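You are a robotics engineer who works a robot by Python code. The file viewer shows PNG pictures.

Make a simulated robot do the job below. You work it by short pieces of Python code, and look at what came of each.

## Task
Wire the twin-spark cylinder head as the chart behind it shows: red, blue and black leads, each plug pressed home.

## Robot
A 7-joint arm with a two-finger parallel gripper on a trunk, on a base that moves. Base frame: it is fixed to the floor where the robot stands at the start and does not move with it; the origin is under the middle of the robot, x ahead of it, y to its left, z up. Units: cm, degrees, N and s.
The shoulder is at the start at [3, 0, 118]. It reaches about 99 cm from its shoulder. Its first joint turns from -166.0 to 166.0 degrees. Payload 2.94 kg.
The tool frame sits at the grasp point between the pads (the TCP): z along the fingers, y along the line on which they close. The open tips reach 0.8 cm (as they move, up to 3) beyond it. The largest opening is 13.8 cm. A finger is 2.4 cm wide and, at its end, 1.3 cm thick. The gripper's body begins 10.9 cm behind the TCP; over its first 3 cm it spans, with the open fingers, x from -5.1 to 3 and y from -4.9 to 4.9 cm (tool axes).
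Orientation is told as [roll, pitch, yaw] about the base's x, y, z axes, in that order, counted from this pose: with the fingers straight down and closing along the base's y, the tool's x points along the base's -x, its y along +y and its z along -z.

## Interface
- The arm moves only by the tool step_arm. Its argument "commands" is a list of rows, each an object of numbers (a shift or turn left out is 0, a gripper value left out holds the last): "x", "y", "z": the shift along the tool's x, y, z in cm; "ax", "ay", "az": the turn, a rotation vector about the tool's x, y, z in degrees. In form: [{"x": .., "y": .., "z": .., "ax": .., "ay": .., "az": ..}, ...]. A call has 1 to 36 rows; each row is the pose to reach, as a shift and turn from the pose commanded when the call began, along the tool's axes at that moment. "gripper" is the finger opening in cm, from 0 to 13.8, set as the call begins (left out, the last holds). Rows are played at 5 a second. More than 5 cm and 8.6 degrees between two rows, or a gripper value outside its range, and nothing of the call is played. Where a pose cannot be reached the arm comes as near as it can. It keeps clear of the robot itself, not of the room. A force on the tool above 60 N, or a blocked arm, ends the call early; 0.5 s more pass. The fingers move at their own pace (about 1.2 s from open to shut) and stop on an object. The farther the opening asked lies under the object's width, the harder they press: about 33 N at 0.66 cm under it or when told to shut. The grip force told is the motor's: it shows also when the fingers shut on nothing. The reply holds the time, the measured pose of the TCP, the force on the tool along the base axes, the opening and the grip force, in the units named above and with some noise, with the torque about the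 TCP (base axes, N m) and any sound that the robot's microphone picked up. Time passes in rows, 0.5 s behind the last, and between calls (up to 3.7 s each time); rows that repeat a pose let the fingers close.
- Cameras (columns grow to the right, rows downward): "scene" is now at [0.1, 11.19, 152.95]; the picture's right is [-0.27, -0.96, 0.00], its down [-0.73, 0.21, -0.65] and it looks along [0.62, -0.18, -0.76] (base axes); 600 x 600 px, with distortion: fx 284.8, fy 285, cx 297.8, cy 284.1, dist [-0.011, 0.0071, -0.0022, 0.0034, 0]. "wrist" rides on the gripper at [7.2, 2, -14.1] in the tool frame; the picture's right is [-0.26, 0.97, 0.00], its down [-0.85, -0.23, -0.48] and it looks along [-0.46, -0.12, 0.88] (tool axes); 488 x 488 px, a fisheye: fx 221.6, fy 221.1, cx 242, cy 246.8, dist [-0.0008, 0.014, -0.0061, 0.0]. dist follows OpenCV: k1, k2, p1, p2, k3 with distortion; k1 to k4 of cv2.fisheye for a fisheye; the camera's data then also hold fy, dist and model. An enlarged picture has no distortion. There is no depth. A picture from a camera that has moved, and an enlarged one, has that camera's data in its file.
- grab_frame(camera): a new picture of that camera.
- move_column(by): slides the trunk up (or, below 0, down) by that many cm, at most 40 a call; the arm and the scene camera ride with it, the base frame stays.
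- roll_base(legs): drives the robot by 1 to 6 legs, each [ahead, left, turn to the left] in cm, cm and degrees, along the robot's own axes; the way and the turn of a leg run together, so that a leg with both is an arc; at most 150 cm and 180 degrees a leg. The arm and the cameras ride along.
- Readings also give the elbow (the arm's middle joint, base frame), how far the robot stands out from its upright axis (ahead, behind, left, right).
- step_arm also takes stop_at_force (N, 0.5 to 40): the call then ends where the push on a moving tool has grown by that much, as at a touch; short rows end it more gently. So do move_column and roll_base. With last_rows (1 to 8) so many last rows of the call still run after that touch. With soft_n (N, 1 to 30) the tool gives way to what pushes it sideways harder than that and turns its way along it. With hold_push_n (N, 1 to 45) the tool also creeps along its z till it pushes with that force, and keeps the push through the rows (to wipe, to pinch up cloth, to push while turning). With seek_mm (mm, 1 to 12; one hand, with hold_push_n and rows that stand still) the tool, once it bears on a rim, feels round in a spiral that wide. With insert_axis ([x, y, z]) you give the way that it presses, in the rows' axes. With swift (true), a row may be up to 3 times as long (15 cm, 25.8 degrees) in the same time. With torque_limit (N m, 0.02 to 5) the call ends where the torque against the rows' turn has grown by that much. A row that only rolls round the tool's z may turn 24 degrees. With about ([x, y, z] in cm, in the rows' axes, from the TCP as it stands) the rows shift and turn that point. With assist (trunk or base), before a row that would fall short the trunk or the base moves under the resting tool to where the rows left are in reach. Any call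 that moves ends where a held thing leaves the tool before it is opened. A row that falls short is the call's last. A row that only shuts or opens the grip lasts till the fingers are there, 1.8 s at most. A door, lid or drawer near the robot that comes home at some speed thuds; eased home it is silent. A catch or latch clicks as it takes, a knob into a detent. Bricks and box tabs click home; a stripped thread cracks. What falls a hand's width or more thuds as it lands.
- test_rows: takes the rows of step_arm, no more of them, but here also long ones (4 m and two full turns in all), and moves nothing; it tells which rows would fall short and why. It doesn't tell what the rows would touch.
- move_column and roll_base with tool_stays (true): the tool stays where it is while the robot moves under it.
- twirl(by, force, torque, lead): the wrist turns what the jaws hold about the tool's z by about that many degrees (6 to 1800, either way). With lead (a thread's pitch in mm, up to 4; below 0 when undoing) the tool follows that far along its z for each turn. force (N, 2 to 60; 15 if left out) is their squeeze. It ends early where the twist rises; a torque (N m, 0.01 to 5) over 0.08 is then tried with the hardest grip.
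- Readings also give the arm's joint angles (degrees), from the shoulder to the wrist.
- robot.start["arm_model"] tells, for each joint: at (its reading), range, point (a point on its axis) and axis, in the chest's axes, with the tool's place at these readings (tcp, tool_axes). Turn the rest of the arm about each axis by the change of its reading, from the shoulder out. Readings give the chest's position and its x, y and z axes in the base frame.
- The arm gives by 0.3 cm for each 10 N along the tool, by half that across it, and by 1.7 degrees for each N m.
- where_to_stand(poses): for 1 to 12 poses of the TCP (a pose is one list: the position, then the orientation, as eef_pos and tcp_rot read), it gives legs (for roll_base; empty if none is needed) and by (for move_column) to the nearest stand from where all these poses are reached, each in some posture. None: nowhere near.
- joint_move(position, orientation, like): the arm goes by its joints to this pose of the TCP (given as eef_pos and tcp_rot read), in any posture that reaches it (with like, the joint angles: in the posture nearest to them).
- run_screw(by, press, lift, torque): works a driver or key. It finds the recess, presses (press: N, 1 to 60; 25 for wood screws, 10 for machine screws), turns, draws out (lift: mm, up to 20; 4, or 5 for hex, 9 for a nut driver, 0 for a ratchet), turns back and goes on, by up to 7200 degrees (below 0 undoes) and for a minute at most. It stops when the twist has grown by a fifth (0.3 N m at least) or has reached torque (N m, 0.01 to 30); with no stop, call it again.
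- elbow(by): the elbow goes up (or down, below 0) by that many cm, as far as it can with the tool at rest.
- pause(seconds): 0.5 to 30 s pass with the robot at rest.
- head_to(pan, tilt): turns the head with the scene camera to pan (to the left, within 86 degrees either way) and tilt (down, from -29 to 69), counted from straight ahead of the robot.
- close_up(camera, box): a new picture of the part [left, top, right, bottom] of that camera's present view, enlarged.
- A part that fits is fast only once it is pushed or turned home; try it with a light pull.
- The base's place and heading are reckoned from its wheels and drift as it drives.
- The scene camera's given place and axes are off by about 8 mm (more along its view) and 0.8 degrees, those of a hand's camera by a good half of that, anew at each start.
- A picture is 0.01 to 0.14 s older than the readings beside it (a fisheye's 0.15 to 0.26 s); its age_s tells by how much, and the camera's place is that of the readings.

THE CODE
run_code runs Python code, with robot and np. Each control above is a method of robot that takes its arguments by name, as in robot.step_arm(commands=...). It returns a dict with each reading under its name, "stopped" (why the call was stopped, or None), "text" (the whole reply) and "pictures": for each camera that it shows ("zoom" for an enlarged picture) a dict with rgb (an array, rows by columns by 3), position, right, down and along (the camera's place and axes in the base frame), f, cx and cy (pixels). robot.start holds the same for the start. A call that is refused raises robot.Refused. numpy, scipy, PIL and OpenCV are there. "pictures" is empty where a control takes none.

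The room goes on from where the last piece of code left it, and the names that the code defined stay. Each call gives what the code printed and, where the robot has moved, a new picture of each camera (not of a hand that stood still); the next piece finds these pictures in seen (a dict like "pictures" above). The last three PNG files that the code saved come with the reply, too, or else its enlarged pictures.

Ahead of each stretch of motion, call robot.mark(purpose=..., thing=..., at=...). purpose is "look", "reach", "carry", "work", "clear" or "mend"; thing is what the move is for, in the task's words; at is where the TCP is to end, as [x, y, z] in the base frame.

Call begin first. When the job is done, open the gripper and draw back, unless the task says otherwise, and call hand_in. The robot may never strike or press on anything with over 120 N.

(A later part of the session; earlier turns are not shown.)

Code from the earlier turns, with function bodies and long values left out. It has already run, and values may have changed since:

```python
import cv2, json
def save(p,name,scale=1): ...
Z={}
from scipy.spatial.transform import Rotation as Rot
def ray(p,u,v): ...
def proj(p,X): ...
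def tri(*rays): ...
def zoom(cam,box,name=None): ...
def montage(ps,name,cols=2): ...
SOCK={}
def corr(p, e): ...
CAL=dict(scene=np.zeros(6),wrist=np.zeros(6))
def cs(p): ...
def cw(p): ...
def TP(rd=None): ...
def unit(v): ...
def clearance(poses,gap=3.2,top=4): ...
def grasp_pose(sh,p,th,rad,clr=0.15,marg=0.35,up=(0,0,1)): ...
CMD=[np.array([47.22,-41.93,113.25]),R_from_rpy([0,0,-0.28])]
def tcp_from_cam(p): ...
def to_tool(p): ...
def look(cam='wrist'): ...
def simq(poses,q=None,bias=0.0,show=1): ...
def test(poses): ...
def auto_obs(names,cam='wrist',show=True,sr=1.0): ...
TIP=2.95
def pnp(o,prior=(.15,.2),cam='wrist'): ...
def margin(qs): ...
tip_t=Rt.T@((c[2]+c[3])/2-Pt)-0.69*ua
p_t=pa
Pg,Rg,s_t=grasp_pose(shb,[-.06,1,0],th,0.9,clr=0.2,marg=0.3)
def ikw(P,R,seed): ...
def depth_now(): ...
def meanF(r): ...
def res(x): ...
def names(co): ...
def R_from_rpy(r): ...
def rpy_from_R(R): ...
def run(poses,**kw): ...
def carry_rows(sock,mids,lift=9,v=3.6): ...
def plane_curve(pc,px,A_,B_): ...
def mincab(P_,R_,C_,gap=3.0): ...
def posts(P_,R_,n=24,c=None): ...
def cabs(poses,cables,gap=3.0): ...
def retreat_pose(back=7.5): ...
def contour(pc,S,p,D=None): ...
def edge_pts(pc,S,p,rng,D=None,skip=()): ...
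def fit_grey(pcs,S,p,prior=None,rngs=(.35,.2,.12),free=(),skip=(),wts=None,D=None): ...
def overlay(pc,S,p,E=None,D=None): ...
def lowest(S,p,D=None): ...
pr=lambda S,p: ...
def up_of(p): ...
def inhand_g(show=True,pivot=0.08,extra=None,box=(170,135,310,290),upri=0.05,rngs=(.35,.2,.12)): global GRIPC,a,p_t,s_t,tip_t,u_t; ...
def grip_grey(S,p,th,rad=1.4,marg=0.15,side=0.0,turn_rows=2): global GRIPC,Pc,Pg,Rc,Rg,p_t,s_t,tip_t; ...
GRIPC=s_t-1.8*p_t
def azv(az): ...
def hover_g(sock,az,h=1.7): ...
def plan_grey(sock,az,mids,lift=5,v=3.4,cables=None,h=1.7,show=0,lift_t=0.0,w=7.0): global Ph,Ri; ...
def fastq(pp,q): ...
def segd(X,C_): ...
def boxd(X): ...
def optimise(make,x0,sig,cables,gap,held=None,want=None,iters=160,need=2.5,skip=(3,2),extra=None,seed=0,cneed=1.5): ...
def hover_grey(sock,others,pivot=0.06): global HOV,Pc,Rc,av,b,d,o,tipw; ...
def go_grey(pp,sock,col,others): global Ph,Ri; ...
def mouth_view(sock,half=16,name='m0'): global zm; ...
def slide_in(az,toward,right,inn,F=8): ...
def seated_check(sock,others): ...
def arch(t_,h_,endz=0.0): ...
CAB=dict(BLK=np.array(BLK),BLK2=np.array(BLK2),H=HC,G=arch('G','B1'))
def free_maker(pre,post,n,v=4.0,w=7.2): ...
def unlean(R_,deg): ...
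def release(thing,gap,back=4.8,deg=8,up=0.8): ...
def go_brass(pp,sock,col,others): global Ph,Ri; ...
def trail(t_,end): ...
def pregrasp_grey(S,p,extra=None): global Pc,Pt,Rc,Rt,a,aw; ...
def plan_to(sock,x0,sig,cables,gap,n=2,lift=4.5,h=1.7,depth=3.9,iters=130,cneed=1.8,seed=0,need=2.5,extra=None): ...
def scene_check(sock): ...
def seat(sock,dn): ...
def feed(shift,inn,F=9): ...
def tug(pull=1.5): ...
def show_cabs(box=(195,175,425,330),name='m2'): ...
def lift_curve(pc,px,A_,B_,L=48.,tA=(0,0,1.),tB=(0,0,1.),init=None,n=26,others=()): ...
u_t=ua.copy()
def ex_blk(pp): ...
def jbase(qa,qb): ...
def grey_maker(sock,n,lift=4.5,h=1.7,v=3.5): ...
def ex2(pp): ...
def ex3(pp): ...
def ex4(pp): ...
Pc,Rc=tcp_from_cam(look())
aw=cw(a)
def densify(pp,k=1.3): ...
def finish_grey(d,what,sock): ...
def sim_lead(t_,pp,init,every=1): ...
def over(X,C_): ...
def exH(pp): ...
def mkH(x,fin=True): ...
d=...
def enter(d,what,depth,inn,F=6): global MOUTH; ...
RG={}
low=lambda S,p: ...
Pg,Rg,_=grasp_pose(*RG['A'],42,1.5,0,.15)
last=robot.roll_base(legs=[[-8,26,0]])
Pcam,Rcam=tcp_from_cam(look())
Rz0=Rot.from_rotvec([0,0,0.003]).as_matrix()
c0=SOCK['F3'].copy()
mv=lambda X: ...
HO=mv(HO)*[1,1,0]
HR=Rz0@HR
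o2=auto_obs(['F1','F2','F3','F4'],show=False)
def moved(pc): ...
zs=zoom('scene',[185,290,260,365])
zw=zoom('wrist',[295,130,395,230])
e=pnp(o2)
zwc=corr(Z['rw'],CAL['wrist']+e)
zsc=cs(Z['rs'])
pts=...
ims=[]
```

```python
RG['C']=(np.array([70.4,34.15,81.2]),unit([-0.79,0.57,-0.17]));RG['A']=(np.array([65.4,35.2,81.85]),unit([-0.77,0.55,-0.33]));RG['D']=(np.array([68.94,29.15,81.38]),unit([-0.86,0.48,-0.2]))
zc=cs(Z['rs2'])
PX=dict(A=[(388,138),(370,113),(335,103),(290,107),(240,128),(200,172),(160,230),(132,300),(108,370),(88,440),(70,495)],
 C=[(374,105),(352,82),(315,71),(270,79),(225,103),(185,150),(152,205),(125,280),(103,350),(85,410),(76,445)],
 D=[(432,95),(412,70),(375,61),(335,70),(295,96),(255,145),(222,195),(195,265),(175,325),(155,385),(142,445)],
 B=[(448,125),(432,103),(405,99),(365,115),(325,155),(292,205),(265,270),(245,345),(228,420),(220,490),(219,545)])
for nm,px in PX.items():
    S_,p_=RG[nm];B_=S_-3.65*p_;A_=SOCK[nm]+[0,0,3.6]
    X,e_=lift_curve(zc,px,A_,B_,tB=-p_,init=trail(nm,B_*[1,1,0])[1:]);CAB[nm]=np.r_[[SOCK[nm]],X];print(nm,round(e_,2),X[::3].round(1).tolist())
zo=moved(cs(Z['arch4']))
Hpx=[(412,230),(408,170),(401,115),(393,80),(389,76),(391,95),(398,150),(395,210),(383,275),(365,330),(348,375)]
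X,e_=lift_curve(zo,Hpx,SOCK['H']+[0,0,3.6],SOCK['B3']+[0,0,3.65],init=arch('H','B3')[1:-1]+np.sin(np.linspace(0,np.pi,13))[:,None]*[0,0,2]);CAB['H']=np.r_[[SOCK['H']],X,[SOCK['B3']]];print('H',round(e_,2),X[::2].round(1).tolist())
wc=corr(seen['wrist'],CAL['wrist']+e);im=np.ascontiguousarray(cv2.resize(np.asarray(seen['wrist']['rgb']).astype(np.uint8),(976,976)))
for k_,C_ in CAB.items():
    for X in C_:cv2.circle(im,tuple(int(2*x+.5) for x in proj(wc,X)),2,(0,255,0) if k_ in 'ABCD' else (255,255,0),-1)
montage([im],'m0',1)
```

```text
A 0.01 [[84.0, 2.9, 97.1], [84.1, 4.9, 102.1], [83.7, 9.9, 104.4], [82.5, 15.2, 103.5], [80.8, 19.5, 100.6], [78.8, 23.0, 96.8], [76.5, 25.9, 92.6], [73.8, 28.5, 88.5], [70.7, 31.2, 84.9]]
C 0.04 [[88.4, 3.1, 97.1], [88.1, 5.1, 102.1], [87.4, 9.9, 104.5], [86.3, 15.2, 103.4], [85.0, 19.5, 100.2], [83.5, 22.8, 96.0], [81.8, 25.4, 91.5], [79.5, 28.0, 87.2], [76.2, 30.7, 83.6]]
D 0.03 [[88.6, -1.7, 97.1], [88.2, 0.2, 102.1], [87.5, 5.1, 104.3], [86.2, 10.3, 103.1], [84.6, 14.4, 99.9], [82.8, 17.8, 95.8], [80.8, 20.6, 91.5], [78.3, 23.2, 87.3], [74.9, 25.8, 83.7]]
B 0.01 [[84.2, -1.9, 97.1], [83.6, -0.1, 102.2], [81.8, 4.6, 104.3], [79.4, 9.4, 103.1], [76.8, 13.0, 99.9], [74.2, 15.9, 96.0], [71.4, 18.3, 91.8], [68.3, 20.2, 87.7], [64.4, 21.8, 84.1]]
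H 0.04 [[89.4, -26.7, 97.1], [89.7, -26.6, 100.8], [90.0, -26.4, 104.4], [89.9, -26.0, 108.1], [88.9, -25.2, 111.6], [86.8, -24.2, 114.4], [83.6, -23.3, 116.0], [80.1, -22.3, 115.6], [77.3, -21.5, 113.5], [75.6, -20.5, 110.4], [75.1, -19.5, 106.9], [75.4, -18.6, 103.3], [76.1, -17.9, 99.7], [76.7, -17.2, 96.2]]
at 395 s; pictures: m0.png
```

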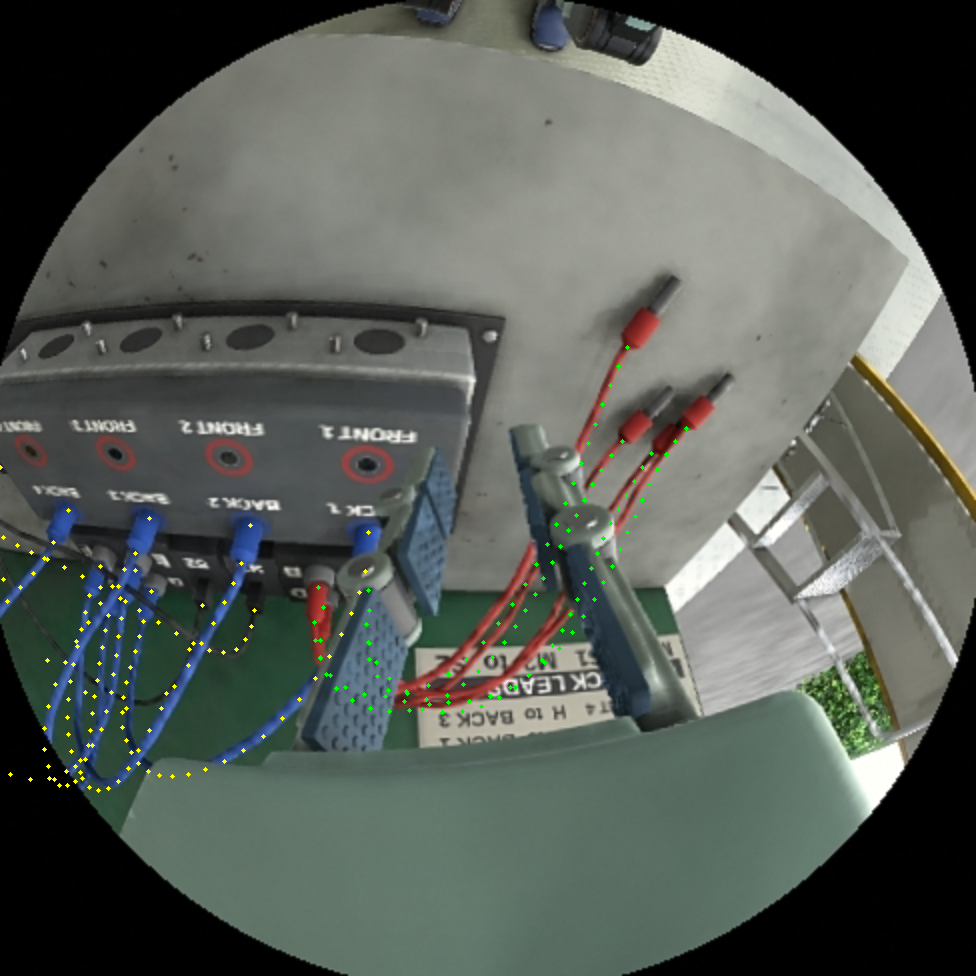

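```python
SA,pA=RG['A'];Pg,Rg,_=grasp_pose(SA,pA,43,0.95,0,0.12)
post=[(Pg+[-2.5,0.5,9],Rg),(Pg+[0,0,2.9],Rg)]
want=ikw(Pg,Rg,np.array([-10,70,10,60,10,70,30.]));print(want.round())
ps,x_=optimise(free_maker([],post,1),[60,22,101,.5,0,0],[2,2,1.5,.08,7,7],CAB,2.85,want=want,skip=(0,3),iters=100,cneed=2.0)
print(cabs(ps,{k:CAB[k] for k in 'ABCDG'},2.85),clearance(ps,2.85,2));qs=simq(ps,show=4)
if margin(qs)[0].min()>4 and test(ps):
    robot.mark(purpose='reach',thing='red lead from A, grey plug',at=[float(x) for x in Pg])
    r=run(ps);S1,p1=pregrasp_grey(SA,pA)
```

```text
[-9. 63.  9. 73. 15. 63. 41.]
cost 584 rows 16 margins [ 94.  57.  89.  11. 149.  50. 120.] max step 11.0 q2 min 11.0 end q [-6. 61. 15. 74.  9. 64. 45.] box 6.0 cable 7.1
[59.31, 17.9, 96.14, 0.43, 18.14, -8.2]
{'A': (2.1, 15), 'B': (7.5, 7), 'C': (6.5, 15), 'D': (7.7, 15), 'G': (15.8, 0)} [((4.4, 15), ('finger', 'table')), ((6.0, 3), ('finger', 'head'))]
0 [ 58.   8. 103.] [ 70.  11.  58. 136.  15.  23. -52.] 0.0 elbow [ 25.   4. 153.]
4 [59. 16. 97.] [ 47.  27.  44. 130.  13.  23. -23.] 0.0 elbow [ 33.  -1. 149.]
8 [62. 25. 95.] [ 13.  34.  24. 113.  10.  38.  16.] 0.0 elbow [ 42.   8. 146.]
12 [65. 34. 93.] [-5. 51. 16. 83. 10. 64. 45.] 0.0 elbow [ 49.  15. 138.]
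15 [67. 34. 88.] [-6. 61. 15. 74.  9. 64. 45.] 0.0 elbow [ 52.  15. 133.]
TEST: every row is in reach
t 398.5 P [67.19, 33.77, 87.51] rpy [0.0, 27.7, -35.5] F [-0.3, 0.2, 0.6] gap 2.82 0.1 q [-6. 60. 14. 75. 10. 64. 45.] err [-0.07 -0.1  -0.09] 0.08 chest [16.26, 11.17, 118.21]
  > joints allow a turn about the tool's z of: [150.0, -250.0]
plug [65.5  35.12 81.65] [-0.8   0.54 -0.27] {'tube+': (14, 0.03), 'cone': (4, 0.03)} tcp err [-0.14 -0.1  -0.21]
at 399 s; pictures: scene, wrist, m1.png
```

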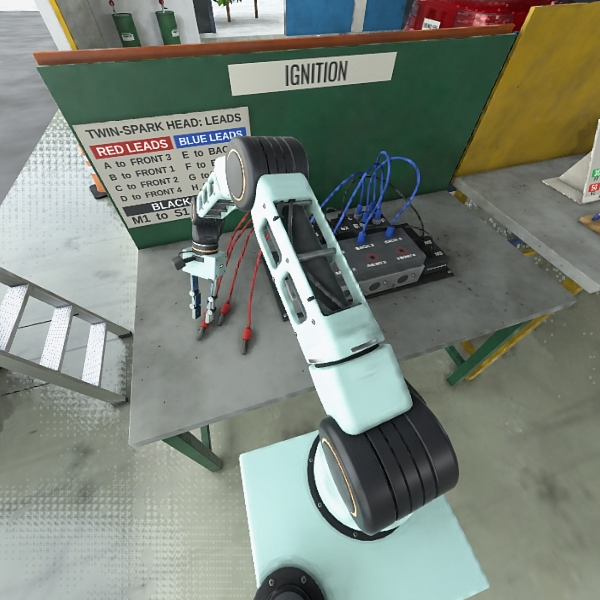

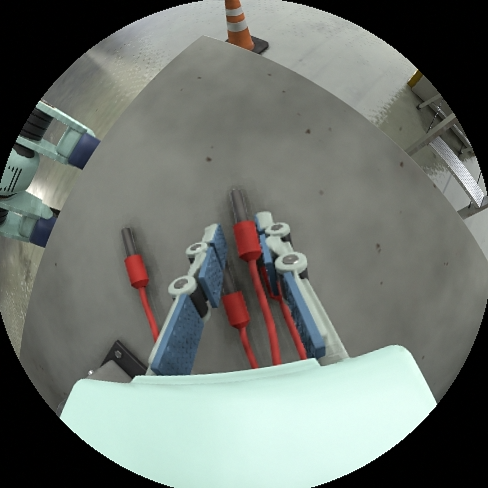

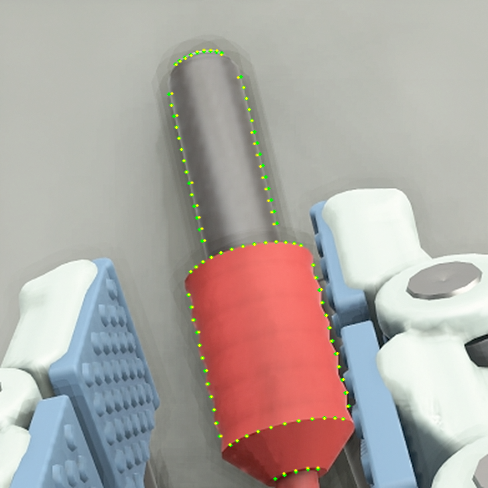

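```python
S2,p2,_,E,st=fit_grey([aw,zwc],S1,p1,lambda S,p:[(lowest(S,p)-80)/.05],rngs=(.25,.15),skip=('cone',));print(S2,p2,round(lowest(S2,p2),2))
z_=zoom('wrist',[200,215,310,345]);zc_=cw(z_);look('scene');b=zoom('scene',[185,290,240,345])
montage([overlay(zc_,*RG['C']),overlay(zc_,*RG['D']),cv2.resize(np.asarray(b['rgb']).astype(np.uint8),(488,488))],'m0',3)
def plug_pts(S,p):
    return [(S+a_*p,r_) for a_,r_ in [(x,.65) for x in np.arange(.2,3.6,.25)]+[(x,1.08) for x in np.arange(-2.8,-.3,.25)]]
def fingers_dense(gap):
    h=gap/2;return np.array([(x,s_*y,z) for s_ in(1,-1) for x in np.linspace(-1.2,1.2,7) for y in np.linspace(h,h+1.3,5) for z in np.r_[TIP,np.arange(2.5,-5,-.5)]])
def plug_clear(P_,R_,gap,S,p):
    X=fingers_dense(gap)@R_.T+P_-S;a_=X@p;r_=np.linalg.norm(X-a_[:,None]*p,axis=1)
    d1=np.hypot(np.maximum(r_-.65,0),np.maximum(np.abs(a_-1.95)-1.95,0))+np.minimum(r_-.65,0)*(np.abs(a_-1.95)<1.95);d2=np.hypot(np.maximum(r_-1.08,0),np.maximum(np.abs(a_+1.5)-1.5,0))+np.minimum(r_-1.08,0)*(np.abs(a_+1.5)<1.5)
    return round(float(min(d1.min(),d2.min())),2)
for rad in(.9,1.0,1.1,1.2):
    P_,R_,_=grasp_pose(S2,p2,43,rad,0,.12);print(rad,plug_clear(P_,R_,2.82,*RG['C']),plug_clear(P_,R_,2.82,*RG['D']))
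```

```text
[65.51 35.12 81.72] [-0.8   0.54 -0.28] 80.04
0.9 -0.05 0.46
1.0 -0.15 0.39
1.1 -0.25 0.33
1.2 -0.34 0.28
at 399 s; pictures: m0.png
```

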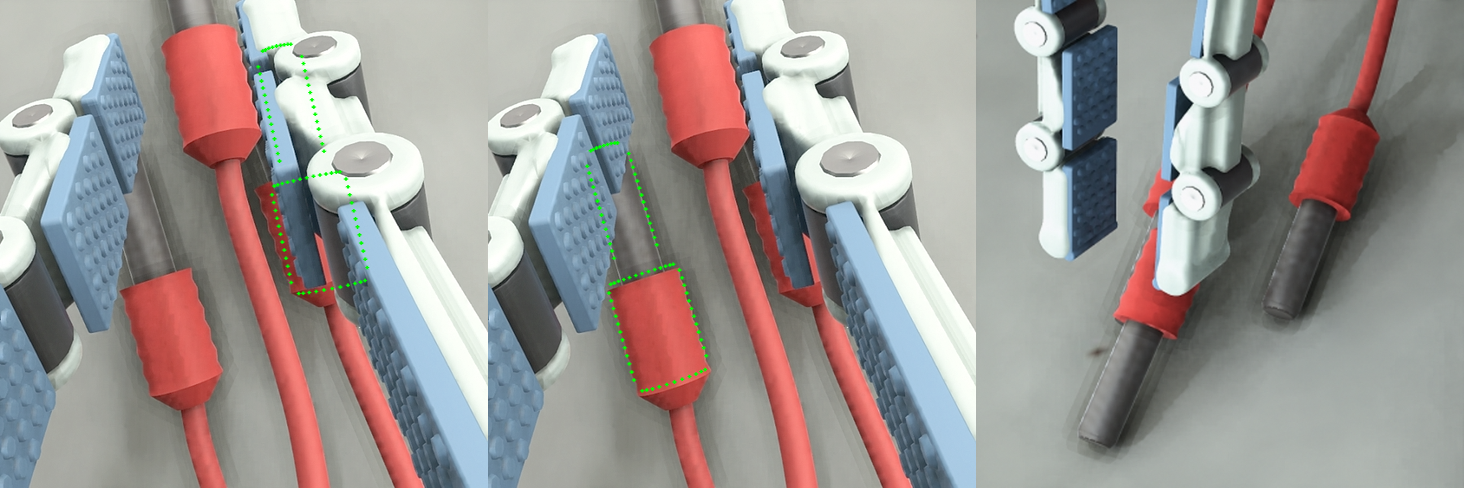

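```python
ok=grip_grey(S2,p2,41,rad=1.05,marg=0.12,side=0.0)
```

```text
t 400.4 P [67.91, 33.77, 84.51] rpy [0.0, 33.1, -33.9] F [0.6, 0.2, -0.4] gap 2.82 0.1 q [-5. 69. 15. 65. 10. 70. 42.] err [ 0.18 -0.05 -0.01] 0.29 chest [16.27, 11.17, 118.21]
  > joints allow a turn about the tool's z of: [150.0, -250.0]
t 401.1 P [67.92, 33.76, 84.52] rpy [0.0, 33.1, -34.0] F [0.7, 0.3, 0.9] gap 2.17 32.7 q [-5. 69. 15. 65. 10. 70. 42.] err [ 0.19 -0.06 -0.  ] 0.22 chest [16.27, 11.17, 118.21]
  > mean force: [0.33, 0.04, 0.17]
  > joints allow a turn about the tool's z of: [150.0, -250.0]
in hand: theta 38.5 skew -1.2 shoulder a 3.53 u -1.77 y 0.05 lead 3.06 tip [ 3.24 -0.03  6.92] {'tube-': (14, -0.03), 'cone': (5, 0.02)}
tip in the room [62.51 37.42 80.52] lowest 79.94 axis [-0.8   0.51 -0.32]
at 401 s; pictures: scene, wrist, m1.png
```

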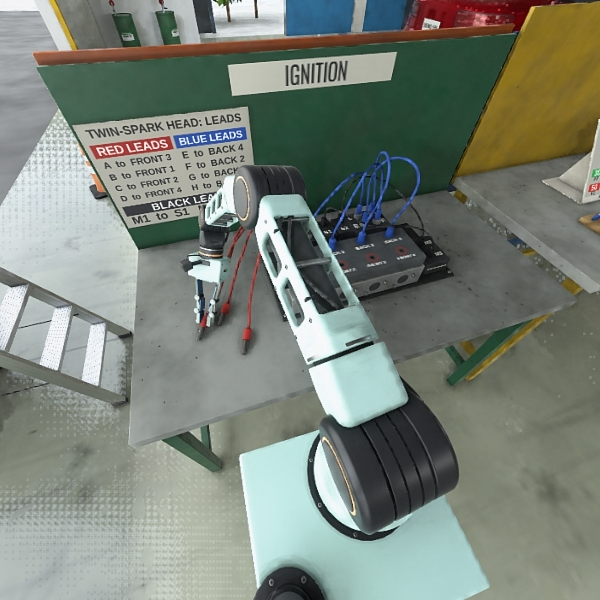

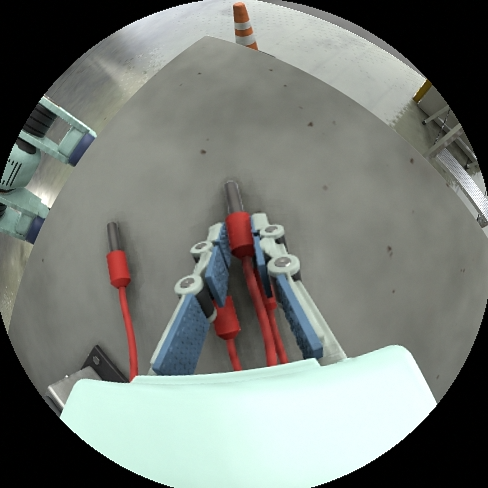

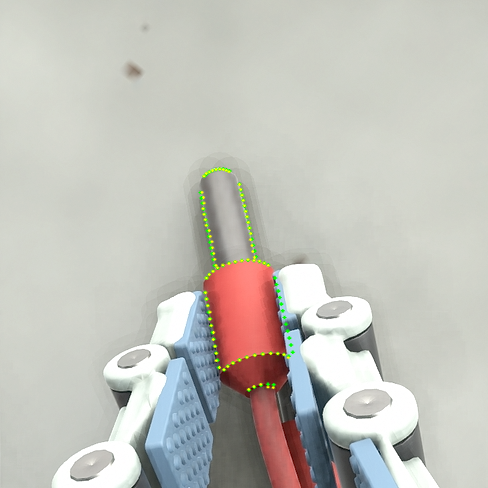

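```python
def reclose(da,du,gap=2.65):
    global s_t,GRIPC,Pc,Rc,Rg
    Pa,R_=CMD[0].copy(),CMD[1].copy();sh_=da*p_t-du*u_t;Pn=Pa+R_@sh_
    run([(Pa,R_)],gripper=gap);r=run([((Pa+Pn)/2,R_),(Pn,R_)],stop_at_force=3);moved_=R_.T@(CMD[0]-Pa)
    r=run([(CMD[0].copy(),R_)]*2,gripper=0.0);Pc,Rc=tcp_from_cam(look());s_t=s_t-moved_;GRIPC=s_t-1.8*p_t
    inhand_g(pivot=0.03,upri=0.08);GRIPC=s_t-1.8*p_t;print('lowest',round(lowest(Pc+Rc@s_t,Rc@p_t),2))
robot.mark(purpose='mend',thing='red lead from A, grey plug (grip too far back)',at=[float(x) for x in CMD[0]+CMD[1]@(0.38*p_t)])
reclose(0.38,0.05)
```

```text
t 401.7 P [67.92, 33.76, 84.52] rpy [0.0, 33.1, -34.0] F [0.4, 0.3, 0.2] gap 2.64 0.1 q [-5. 69. 15. 65. 10. 70. 42.] err [ 0.19 -0.06 -0.  ] 0.22 chest [16.27, 11.17, 118.21]
  > mean force: [0.18, 0.25, 0.02]
  > joints allow a turn about the tool's z of: [150.0, -250.0]
t 402.5 P [67.54, 33.99, 84.23] rpy [0.0, 33.1, -34.0] F [0.3, 0.5, -0.3] gap 2.64 0.2 q [-5. 68. 15. 66. 11. 70. 42.] err [ 0.1  -0.02 -0.12] 0.22 chest [16.27, 11.17, 118.21]
  > joints allow a turn about the tool's z of: [150.0, -250.0]
t 403.5 P [67.51, 33.99, 84.27] rpy [0.2, 33.1, -33.9] F [-0.5, -0.7, 1.8] gap 2.09 32.5 q [-5. 68. 15. 66. 11. 70. 42.] err [ 0.07 -0.02 -0.08] 0.31 chest [16.25, 11.16, 118.21]
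  > mean force: [-0.25, 0.03, 1.23]
  > joints allow a turn about the tool's z of: [150.0, -250.0]
in hand: theta 39.1 skew -0.8 shoulder a 3.18 u -1.77 y 0.06 lead 3.05 tip [3.09 0.01 6.61] {'tube+': (14, 0.02), 'tube-': (14, -0.03)}
lowest 79.91
at 404 s; pictures: scene, wrist, m1.png
```

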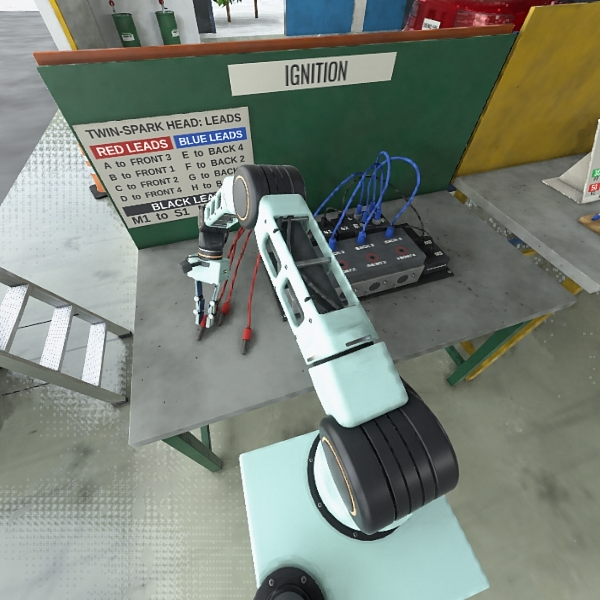

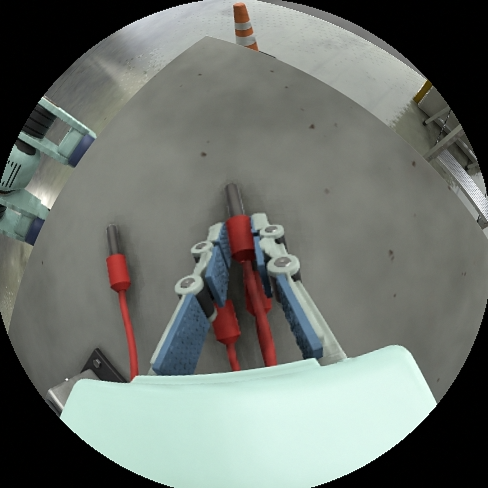

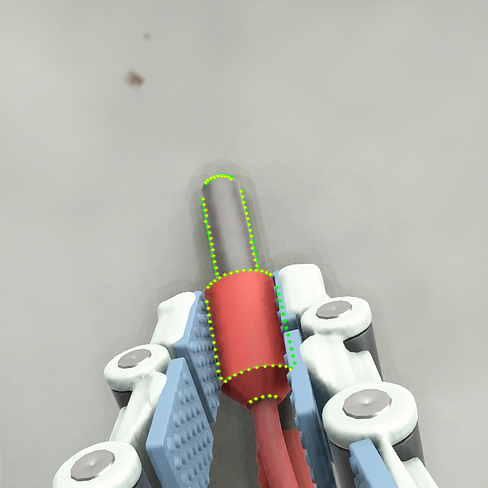

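```python
BASE=None;VERT=3.0
def ex_high(y0,y1,zmin,az0=170,wl=4):
    def ex(pp):
        T_=np.array([P_+R_@tip_t for P_,R_ in pp]);m=(T_[:,1]>y0)&(T_[:,1]<y1)
        az=np.degrees(np.arctan2(*(-pp[-1][1][:,2])[[1,0]]))%360
        return 30*np.maximum(zmin-T_[m,2],0).sum()+wl*np.linalg.norm(np.diff(T_,axis=0),axis=1).sum()+0.1*(az-az0)**2
    return ex
C_={k:v for k,v in CAB.items() if k!='A'}
ps,x_=plan_to('F3',[165,62,28,95,.25,0,0,64,2,103,.65,0,0],[5]+[2,3,1.5,.07,6,6]*2,C_,2.1,iters=150,extra=ex_high(-8,8,101,165))
ps=densify(ps,1.2);qs=simq(ps,show=0);Ls=sim_lead('A',ps,CAB['A'][2:-1])
for (P_,R_),q_,X in list(zip(ps,qs,Ls))[4::2]+[(ps[-1],qs[-1],Ls[-1])]:print((P_+R_@tip_t).round(1),q_.round(),'top',X[:,2].max().round(),{k:over(X,CAB[k]) for k in 'BGF' if over(X,CAB[k])})
print(len(ps))
```

```text
cost 920 rows 27 margins [130.  50. 132.  21. 153.  44. 129.] max step 13.0 q2 min 14.0 end q [ 34.  31.   4. 126.   2. -16.  -3.] box 4.5 cable 4.5
[150.01, 59.21, 25.13, 95.89, 0.19, 1.99, -6.57, 67.26, -6.43, 104.36, 0.73, 7.34, -0.27]
{'BLK': (5.5, 20), 'BLK2': (17.4, 21), 'H': (5.2, 19), 'G': (7.2, 14), 'F': (5.3, 16), 'E': (11.0, 20), 'C': (6.1, 0), 'D': (7.6, 0), 'B': (7.3, 0)} end clearance [((0.1, 0), ('finger', 'head')), ((3.6, 0), ('finger', 'block')), ((4.4, 0), ('finger', 'studs'))]
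[62.3 37.3 84.1] [-5. 64. 15. 69. 11. 71. 43.] top 107.0 {}
[61.5 34.5 87.5] [-3. 54. 15. 80. 10. 66. 42.] top 109.0 {}
[60.5 30.7 91. ] [ 1. 43. 15. 91.  9. 61. 39.] top 112.0 {}
[59.8 26.6 94.2] [  4.  33.  14. 100.   9.  58.  36.] top 115.0 {'B': [6.7, 21.5]}
[60.1 21.8 96.5] [  8.  26.  13. 105.   7.  55.  33.] top 117.0 {'B': [7.6]}
[61.4 16.4 98.1] [ 11.  22.  11. 107.   6.  53.  28.] top 119.0 {'B': [9.3]}
[62.8 10.8 99.5] [ 15.  19.   9. 108.   4.  51.  24.] top 120.0 {'B': [11.7]}
[ 64.2   5.2 101. ] [ 19.  16.   8. 108.   4.  49.  18.] top 121.0 {'B': [14.5], 'G': [19.2]}
[ 65.7  -0.4 102.5] [ 23.  15.   6. 108.   4.  46.  12.] top 122.0 {'B': [16.9], 'G': [15.0]}
[ 67.   -5.9 103. ] [ 27.  14.   5. 109.   4.  39.   7.] top 122.0 {'B': [17.1], 'G': [12.7]}
[ 67.9 -11.2 101. ] [ 30.  14.   4. 115.   4.  24.   2.] top 121.0 {'B': [13.7], 'G': [10.9]}
[ 68.7 -16.   97.9] [ 33.  17.   3. 123.   2.   4.  -2.] top 119.0 {'B': [8.7], 'G': [8.5]}
[ 68.9 -17.4  95. ] [ 34.  21.   4. 125.   2.  -6.  -2.] top 117.0 {'B': [6.2], 'G': [6.8], 'F': [17.4]}
[ 68.9 -17.4  94.2] [ 34.  22.   4. 126.   2.  -7.  -3.] top 117.0 {'B': [5.7], 'G': [6.4], 'F': [16.9]}
30
at 404 s; pictures: none, as the robot has not moved
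```

```python
ok=go_grey(ps,'F3','red',['F2','F4','F1'])
```

```text
TEST: every row is in reach
t 410.0 P [67.34, -16.77, 101.15] rpy [0.8, -39.0, -30.4] F [0.3, 1.2, -0.3] gap 2.09 33.0 q [ 34.  23.   4. 125.   1.  -6.  -2.] err [ 0.06 -0.12 -0.12] 0.24 chest [16.26, 11.18, 118.16]
  > joints allow a turn about the tool's z of: [300.0, -300.0]
F3 84 [ 0.22 -0.02]; F2 101 [0.26 0.02]; F4 82 [ 0.26 -0.13]; F1 106 [0.24 0.12]; 
in hand: theta 39.7 skew -0.5 shoulder a 3.17 u -1.80 y 0.07 lead 3.04 tip [3.13 0.03 6.59] {'tube+': (14, 0.03), 'tube-': (14, -0.02)}
view err [-0.1  -0.12 -0.04  0.03 -0.07 -0.06] res 0.6
d [ 0.    0.18 -1.51] plug axis [-0.01  0.01 -1.  ] scene px of tip [188.88 236.35]
at 410 s; pictures: scene, wrist, obs.png, m1.png
```

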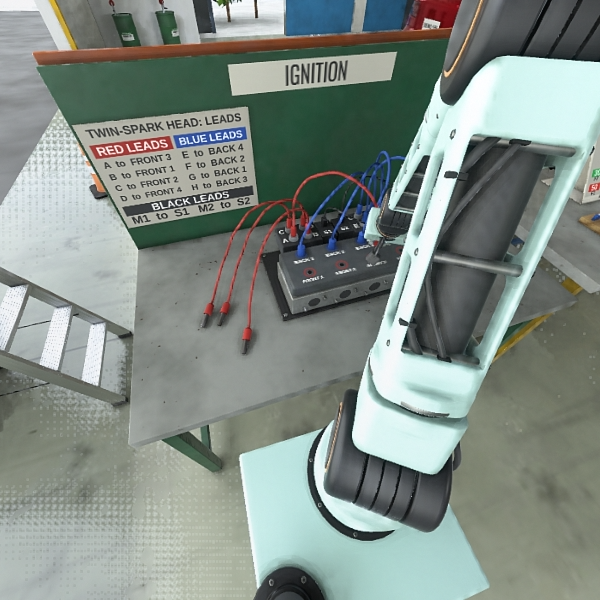

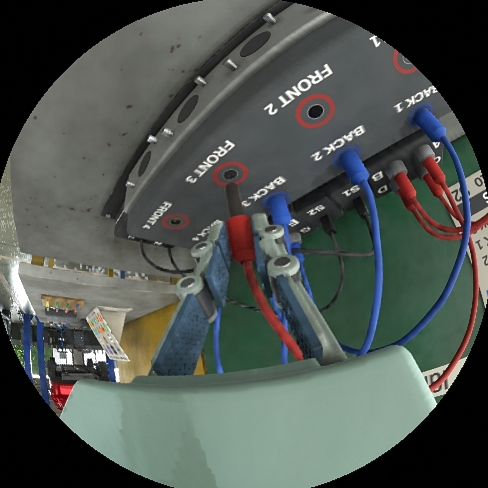

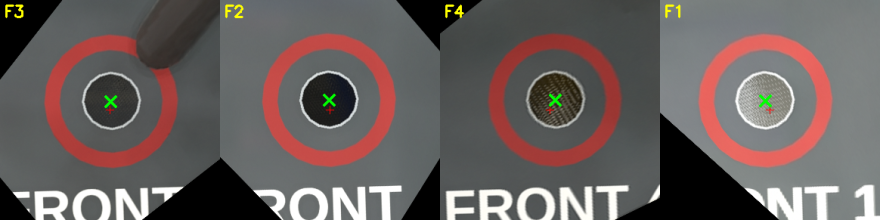

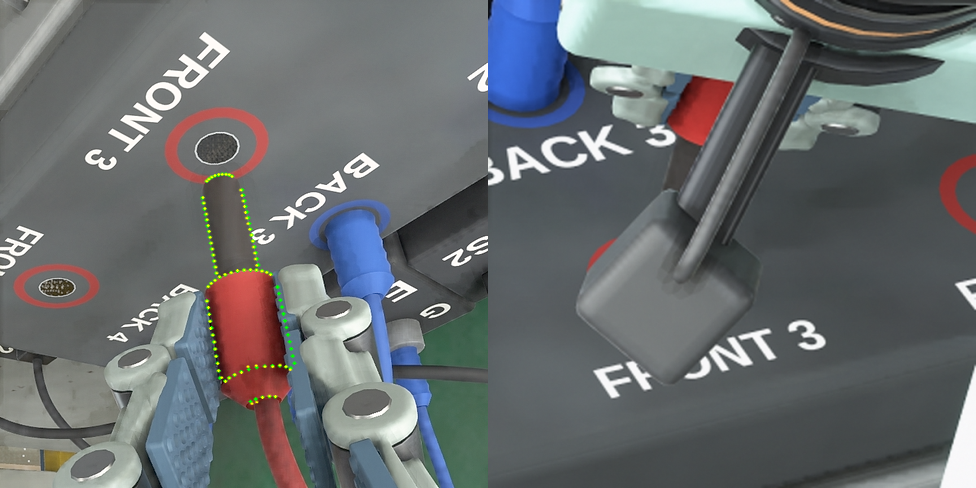

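```python
a2=zoom('wrist',[200,172,285,272]);at=to_tool(a2);C0=GRIPC.copy();p0_=p_t.copy()
def pri(S,p):
    c_=S+p*((C0-S)@p);return [(c_-C0)@u_t/0.02,(p-p0_)@u_t/0.1]
for fr in((),('rt',),('rt','Lt'),('rt','rb','Lb')):
    S_,p_,D_,E_,st=fit_grey([at],s_t,p_t,pri,rngs=(.15,.1),skip=('body+',),free=fr);print(fr,(S_+D_['Lt']*p_-tip_t).round(2),{k:round(float(D_[k]),3) for k in fr},{k:v for k,v in st[0].items() if abs(v[1])>.009})
montage([overlay(at,S_,p_,E_[0],D_)],'m0',1)
```

```text
() [-0.    0.   -0.01] {} {'tube+': (14, 0.03), 'tube-': (14, -0.01), 'rear': (11, -0.01), 'cone': (5, 0.01)}
('rt',) [ 0.   -0.01 -0.02] {'rt': 0.62} {'rear': (11, -0.01), 'cone': (5, 0.01)}
('rt', 'Lt') [ 0.   -0.01 -0.03] {'rt': 0.619, 'Lt': 3.898} {'cone': (5, 0.01)}
('rt', 'rb', 'Lb') [ 0.   -0.01 -0.01] {'rt': 0.62, 'rb': 1.068, 'Lb': 3.011} {'cone': (5, 0.01)}
at 410 s; pictures: m0.png
```

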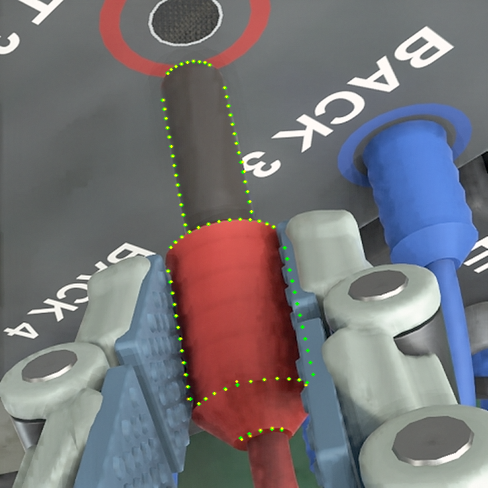

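```python
def tug(pull=1.5):
    Fz=last['wrist_force'][2];Pa=CMD[0].copy();P1=Pa+[0,0,Fz/21.+(pull+(0.8 if Fz<8 else 0))/19.];z0=last['eef_pos'][2]
    r=run([(Pa+(P1-Pa)*.6,CMD[1])]+[(P1,CMD[1])]*3)
    if meanF(r)[2]>-1.8:r=run([(CMD[0]+[0,0,(3.5+meanF(r)[2])/19],CMD[1])]*3)
    print('pull',meanF(r)[2],'rose',round(r['eef_pos'][2]-z0,2));return meanF(r)[2]<-1.2
sn=finish_grey(d,'red lead from A into FRONT 3','F3')
```

```text
t 412.5 P [67.34, -16.53, 99.54] rpy [0.8, -39.0, -30.4] F [-0.3, 0.6, 1.4] gap 2.09 32.7 q [ 33.  25.   3. 126.   1.  -9.  -2.] err [ 0.06 -0.06  0.  ] 0.24 chest [16.24, 11.29, 118.11]
  > joints allow a turn about the tool's z of: [300.0, -300.0]
  > stopped in row 10: the force on the tool changed by as much as was asked; the commanded pose now lies on the row's line, as far along as the tool got
  STOPPED stopped in row 10: the force on the tool changed by as much as was asked; the commanded pose now lies on the row's line, as far along as the tool got
in by 0.14
at 413 s; pictures: scene, wrist, m0.png
```

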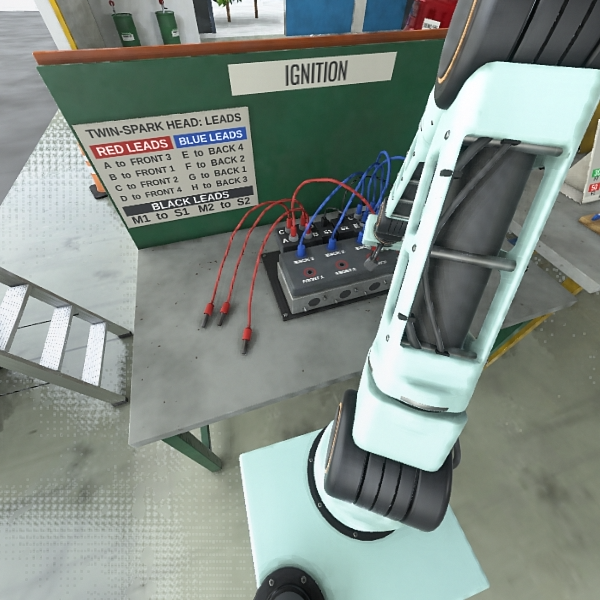

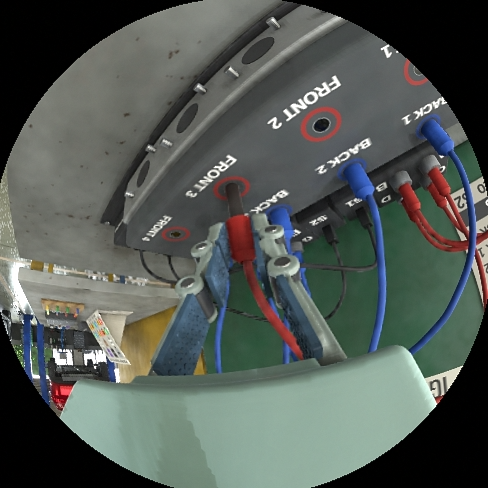

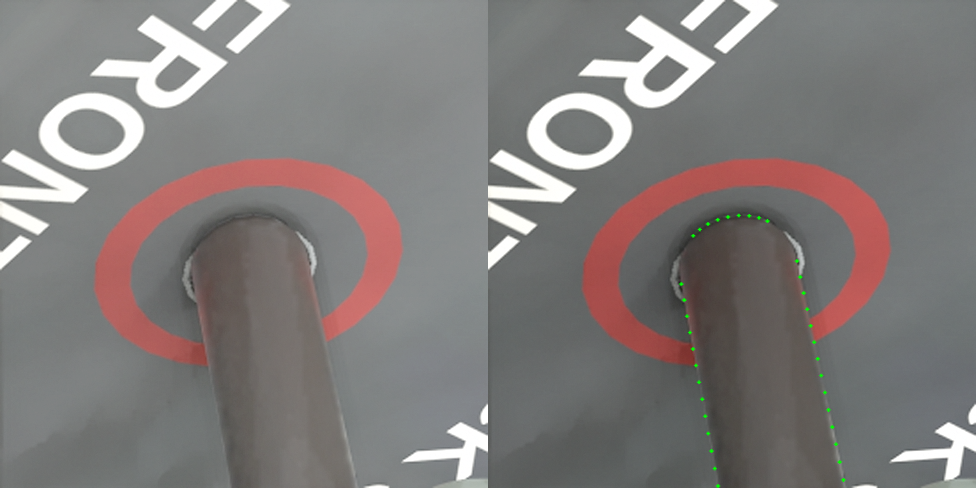

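```python
def slide_in(az,toward,right,inn,F=8):
    Pa,Ra=CMD[0].copy(),CMD[1].copy();e1=azv(az);e2=unit(Ra[:,1]*[1,1,0])
    pp=[(Pa+e1*toward*s_+e2*right-[0,0,z_],Ra) for s_,z_ in[(.45,-.06),(.85,0),(1.05,.14),(1.08,.32),(1,.56)]+[(1,z_) for z_ in np.arange(.95,inn+.01,.45)]]
    r=run(pp,stop_at_force=F);dn=depth_now();print('in by',round(dn,2));return dn
MOUTH-=0.14
dn=slide_in(150,-0.35,0.0,1.9,F=9)
if dn>1.2:sn=seat('F3',dn)
else:mouth_view('F3')
```

```text
t 414.4 P [67.66, -16.75, 97.96] rpy [0.7, -39.0, -30.4] F [-1.7, -1.6, 4.7] gap 2.09 32.2 q [ 33.  28.   3. 125.   1. -12.  -2.] err [ 0.08 -0.1   0.27] 0.3 chest [16.19, 11.3, 118.13]
  > joints allow a turn about the tool's z of: [300.0, -300.0]
in by 1.62
t 416.9 P [67.6, -16.67, 95.55] rpy [0.8, -39.6, -30.4] F [-4.6, 0.0, 18.8] gap 2.09 33.3 q [ 33.  31.   3. 125.   1. -16.  -2.] err [ 0.02 -0.02  1.04] 0.56 chest [15.96, 11.4, 118.14]
  > joints allow a turn about the tool's z of: [300.0, -300.0]
  > heard: snap
in by 4.04 of 3.9
t 417.8 P [67.65, -16.69, 95.56] rpy [0.6, -39.1, -30.4] F [-2.4, -2.1, 2.2] gap 2.09 32.8 q [ 32.  31.   2. 125.   1. -15.  -2.] err [ 0.07 -0.04  0.07] 0.36 chest [16.2, 11.11, 118.07]
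  > mean force: [-1.99, -1.25, 2.22]
  > joints allow a turn about the tool's z of: [300.0, -300.0]
t 418.5 P [67.67, -16.91, 95.63] rpy [0.6, -38.6, -30.2] F [-1.9, -1.6, -2.8] gap 2.09 33.5 q [ 32.  31.   2. 125.   1. -14.  -2.] err [ 0.09 -0.26 -0.16] 0.63 chest [16.25, 11.08, 118.07]
  > mean force: [-1.78, -2.23, -3.75]
  > joints allow a turn about the tool's z of: [300.0, -300.0]
pull -3.75 rose 0.08
seated True
at 419 s; pictures: scene, wrist, m0.png
```

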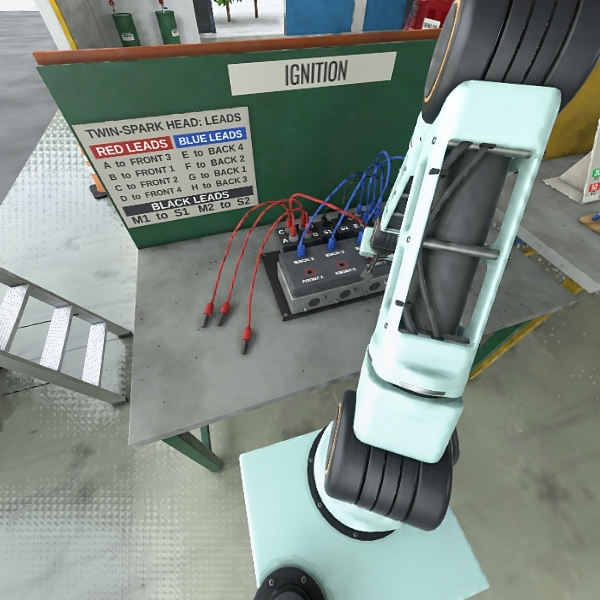

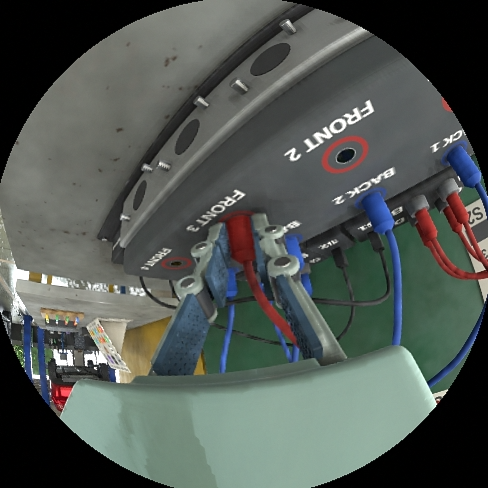

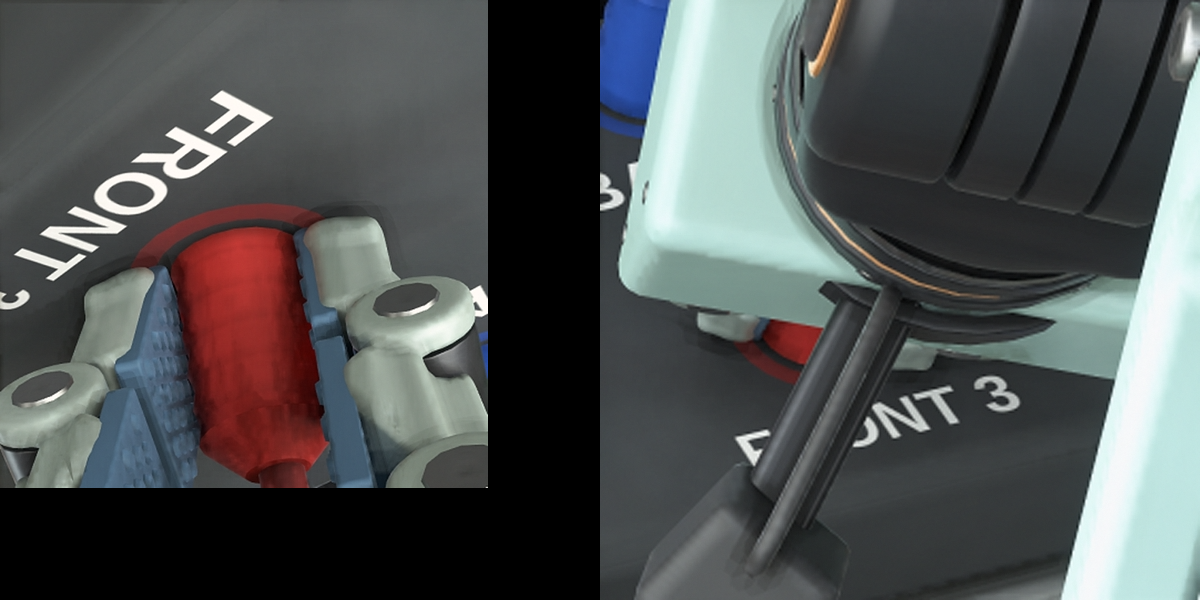

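```python
seated_check('F3',['F2','F4'])
look('scene');b=zoom('scene',[185,285,245,345]);bs=cs(b)
SD,pD,_,E,st=fit_grey([bs,zwc],*RG['D'],low,rngs=(.3,.2,.12),skip=('cone','rear'));print('D',SD,pD)
z_=zoom('scene',[255,150,405,300]);Z['arch5']=z_
montage([overlay(bs,SD,pD,E[0]),z_],'m1')
```

```text
F2 89 [0.11 0.02]; F4 80 [0.06 0.03]; 
view err [-0.06 -0.02 -0.03 -0.02 -0.02 -0.06] res 0.2
true shoulder (a,y,u) [ 3.    0.1  -1.62] hover estimate [ 3.17  0.07 -1.8 ] fit now [ 3.07  0.09 -1.66] true axis [38.6 -0.4] est [39.7 -0.5]
D [69.   29.24 81.23] [-0.87  0.46 -0.16]
at 419 s; pictures: m0.png, m1.png
```

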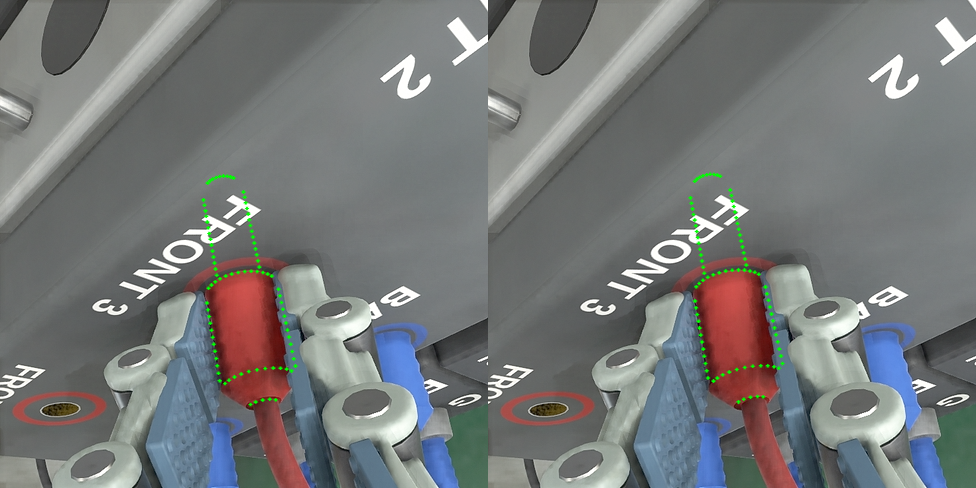

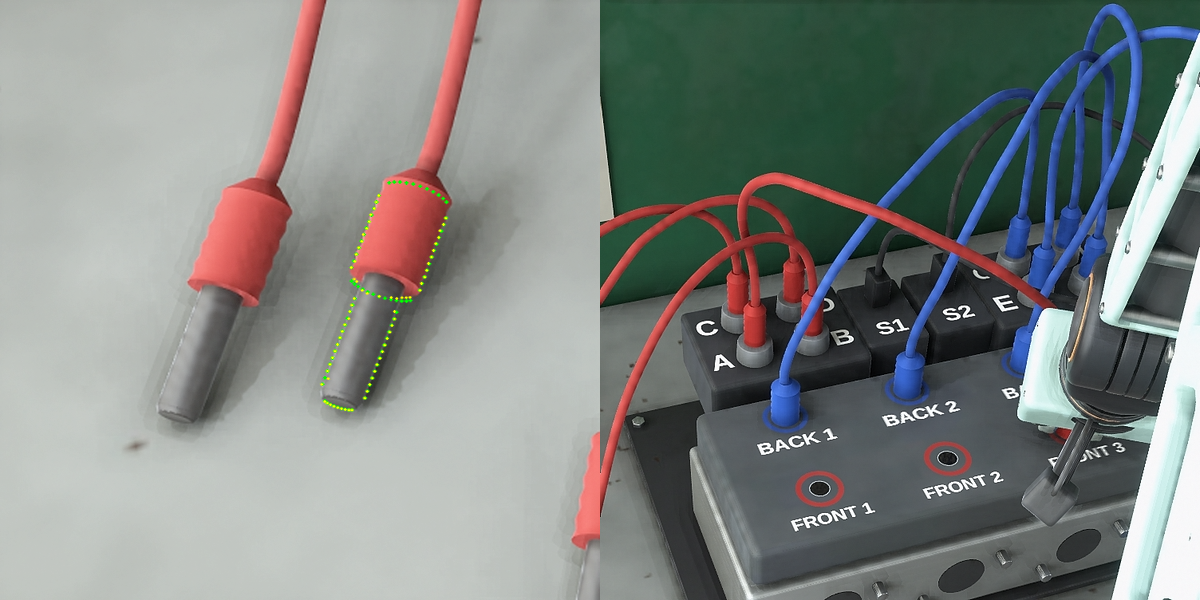

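```python
zc=cs(Z['arch5'])
Apx=[(149,270),(144,235),(144,203),(158,183),(185,180),(230,192),(300,222),(370,255),(420,285),(450,303)]
I=arch('A','F3')[1:-1];X,e_=lift_curve(zc,Apx,SOCK['A']+[0,0,3.6],SOCK['F3']+[0,0,3.65],init=I+np.sin(np.linspace(0,np.pi,len(I)))[:,None]*[-5,3,-3]);print(round(e_,2),X[::2].round(1).tolist());CAB['A']=np.r_[[SOCK['A']],X,[SOCK['F3']]]
wc=cw(look());im=np.ascontiguousarray(cv2.resize(np.asarray(seen['wrist']['rgb']).astype(np.uint8),(976,976)))
for X in CAB['A']:cv2.circle(im,tuple(int(2*x+.5) for x in proj(wc,X)),3,(0,255,0),-1)
montage([im],'m0',1);print(((CAB['A']-CMD[0])@CMD[1])[-12:].round(1).tolist())
```

```text
0.01 [[84.0, 2.9, 97.1], [83.9, 3.4, 100.7], [83.5, 4.0, 104.4], [82.1, 4.1, 107.8], [79.8, 3.1, 110.5], [76.9, 1.4, 111.8], [74.0, -0.9, 111.8], [71.7, -3.7, 111.1], [70.1, -6.7, 109.8], [69.0, -9.7, 108.0], [68.6, -12.7, 105.8], [68.5, -15.1, 103.0], [68.7, -16.8, 99.8], [68.9, -17.4, 96.1]]
[[-6.5, 10.1, -12.5], [-6.2, 8.4, -11.7], [-5.9, 6.9, -10.8], [-5.6, 5.4, -9.7], [-5.4, 4.1, -8.4], [-5.0, 2.9, -7.1], [-4.6, 1.9, -5.6], [-4.0, 1.1, -4.0], [-3.3, 0.5, -2.4], [-2.4, 0.1, -0.9], [-1.4, -0.0, 0.7], [0.9, -0.1, 3.5]]
at 419 s; pictures: m0.png
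```

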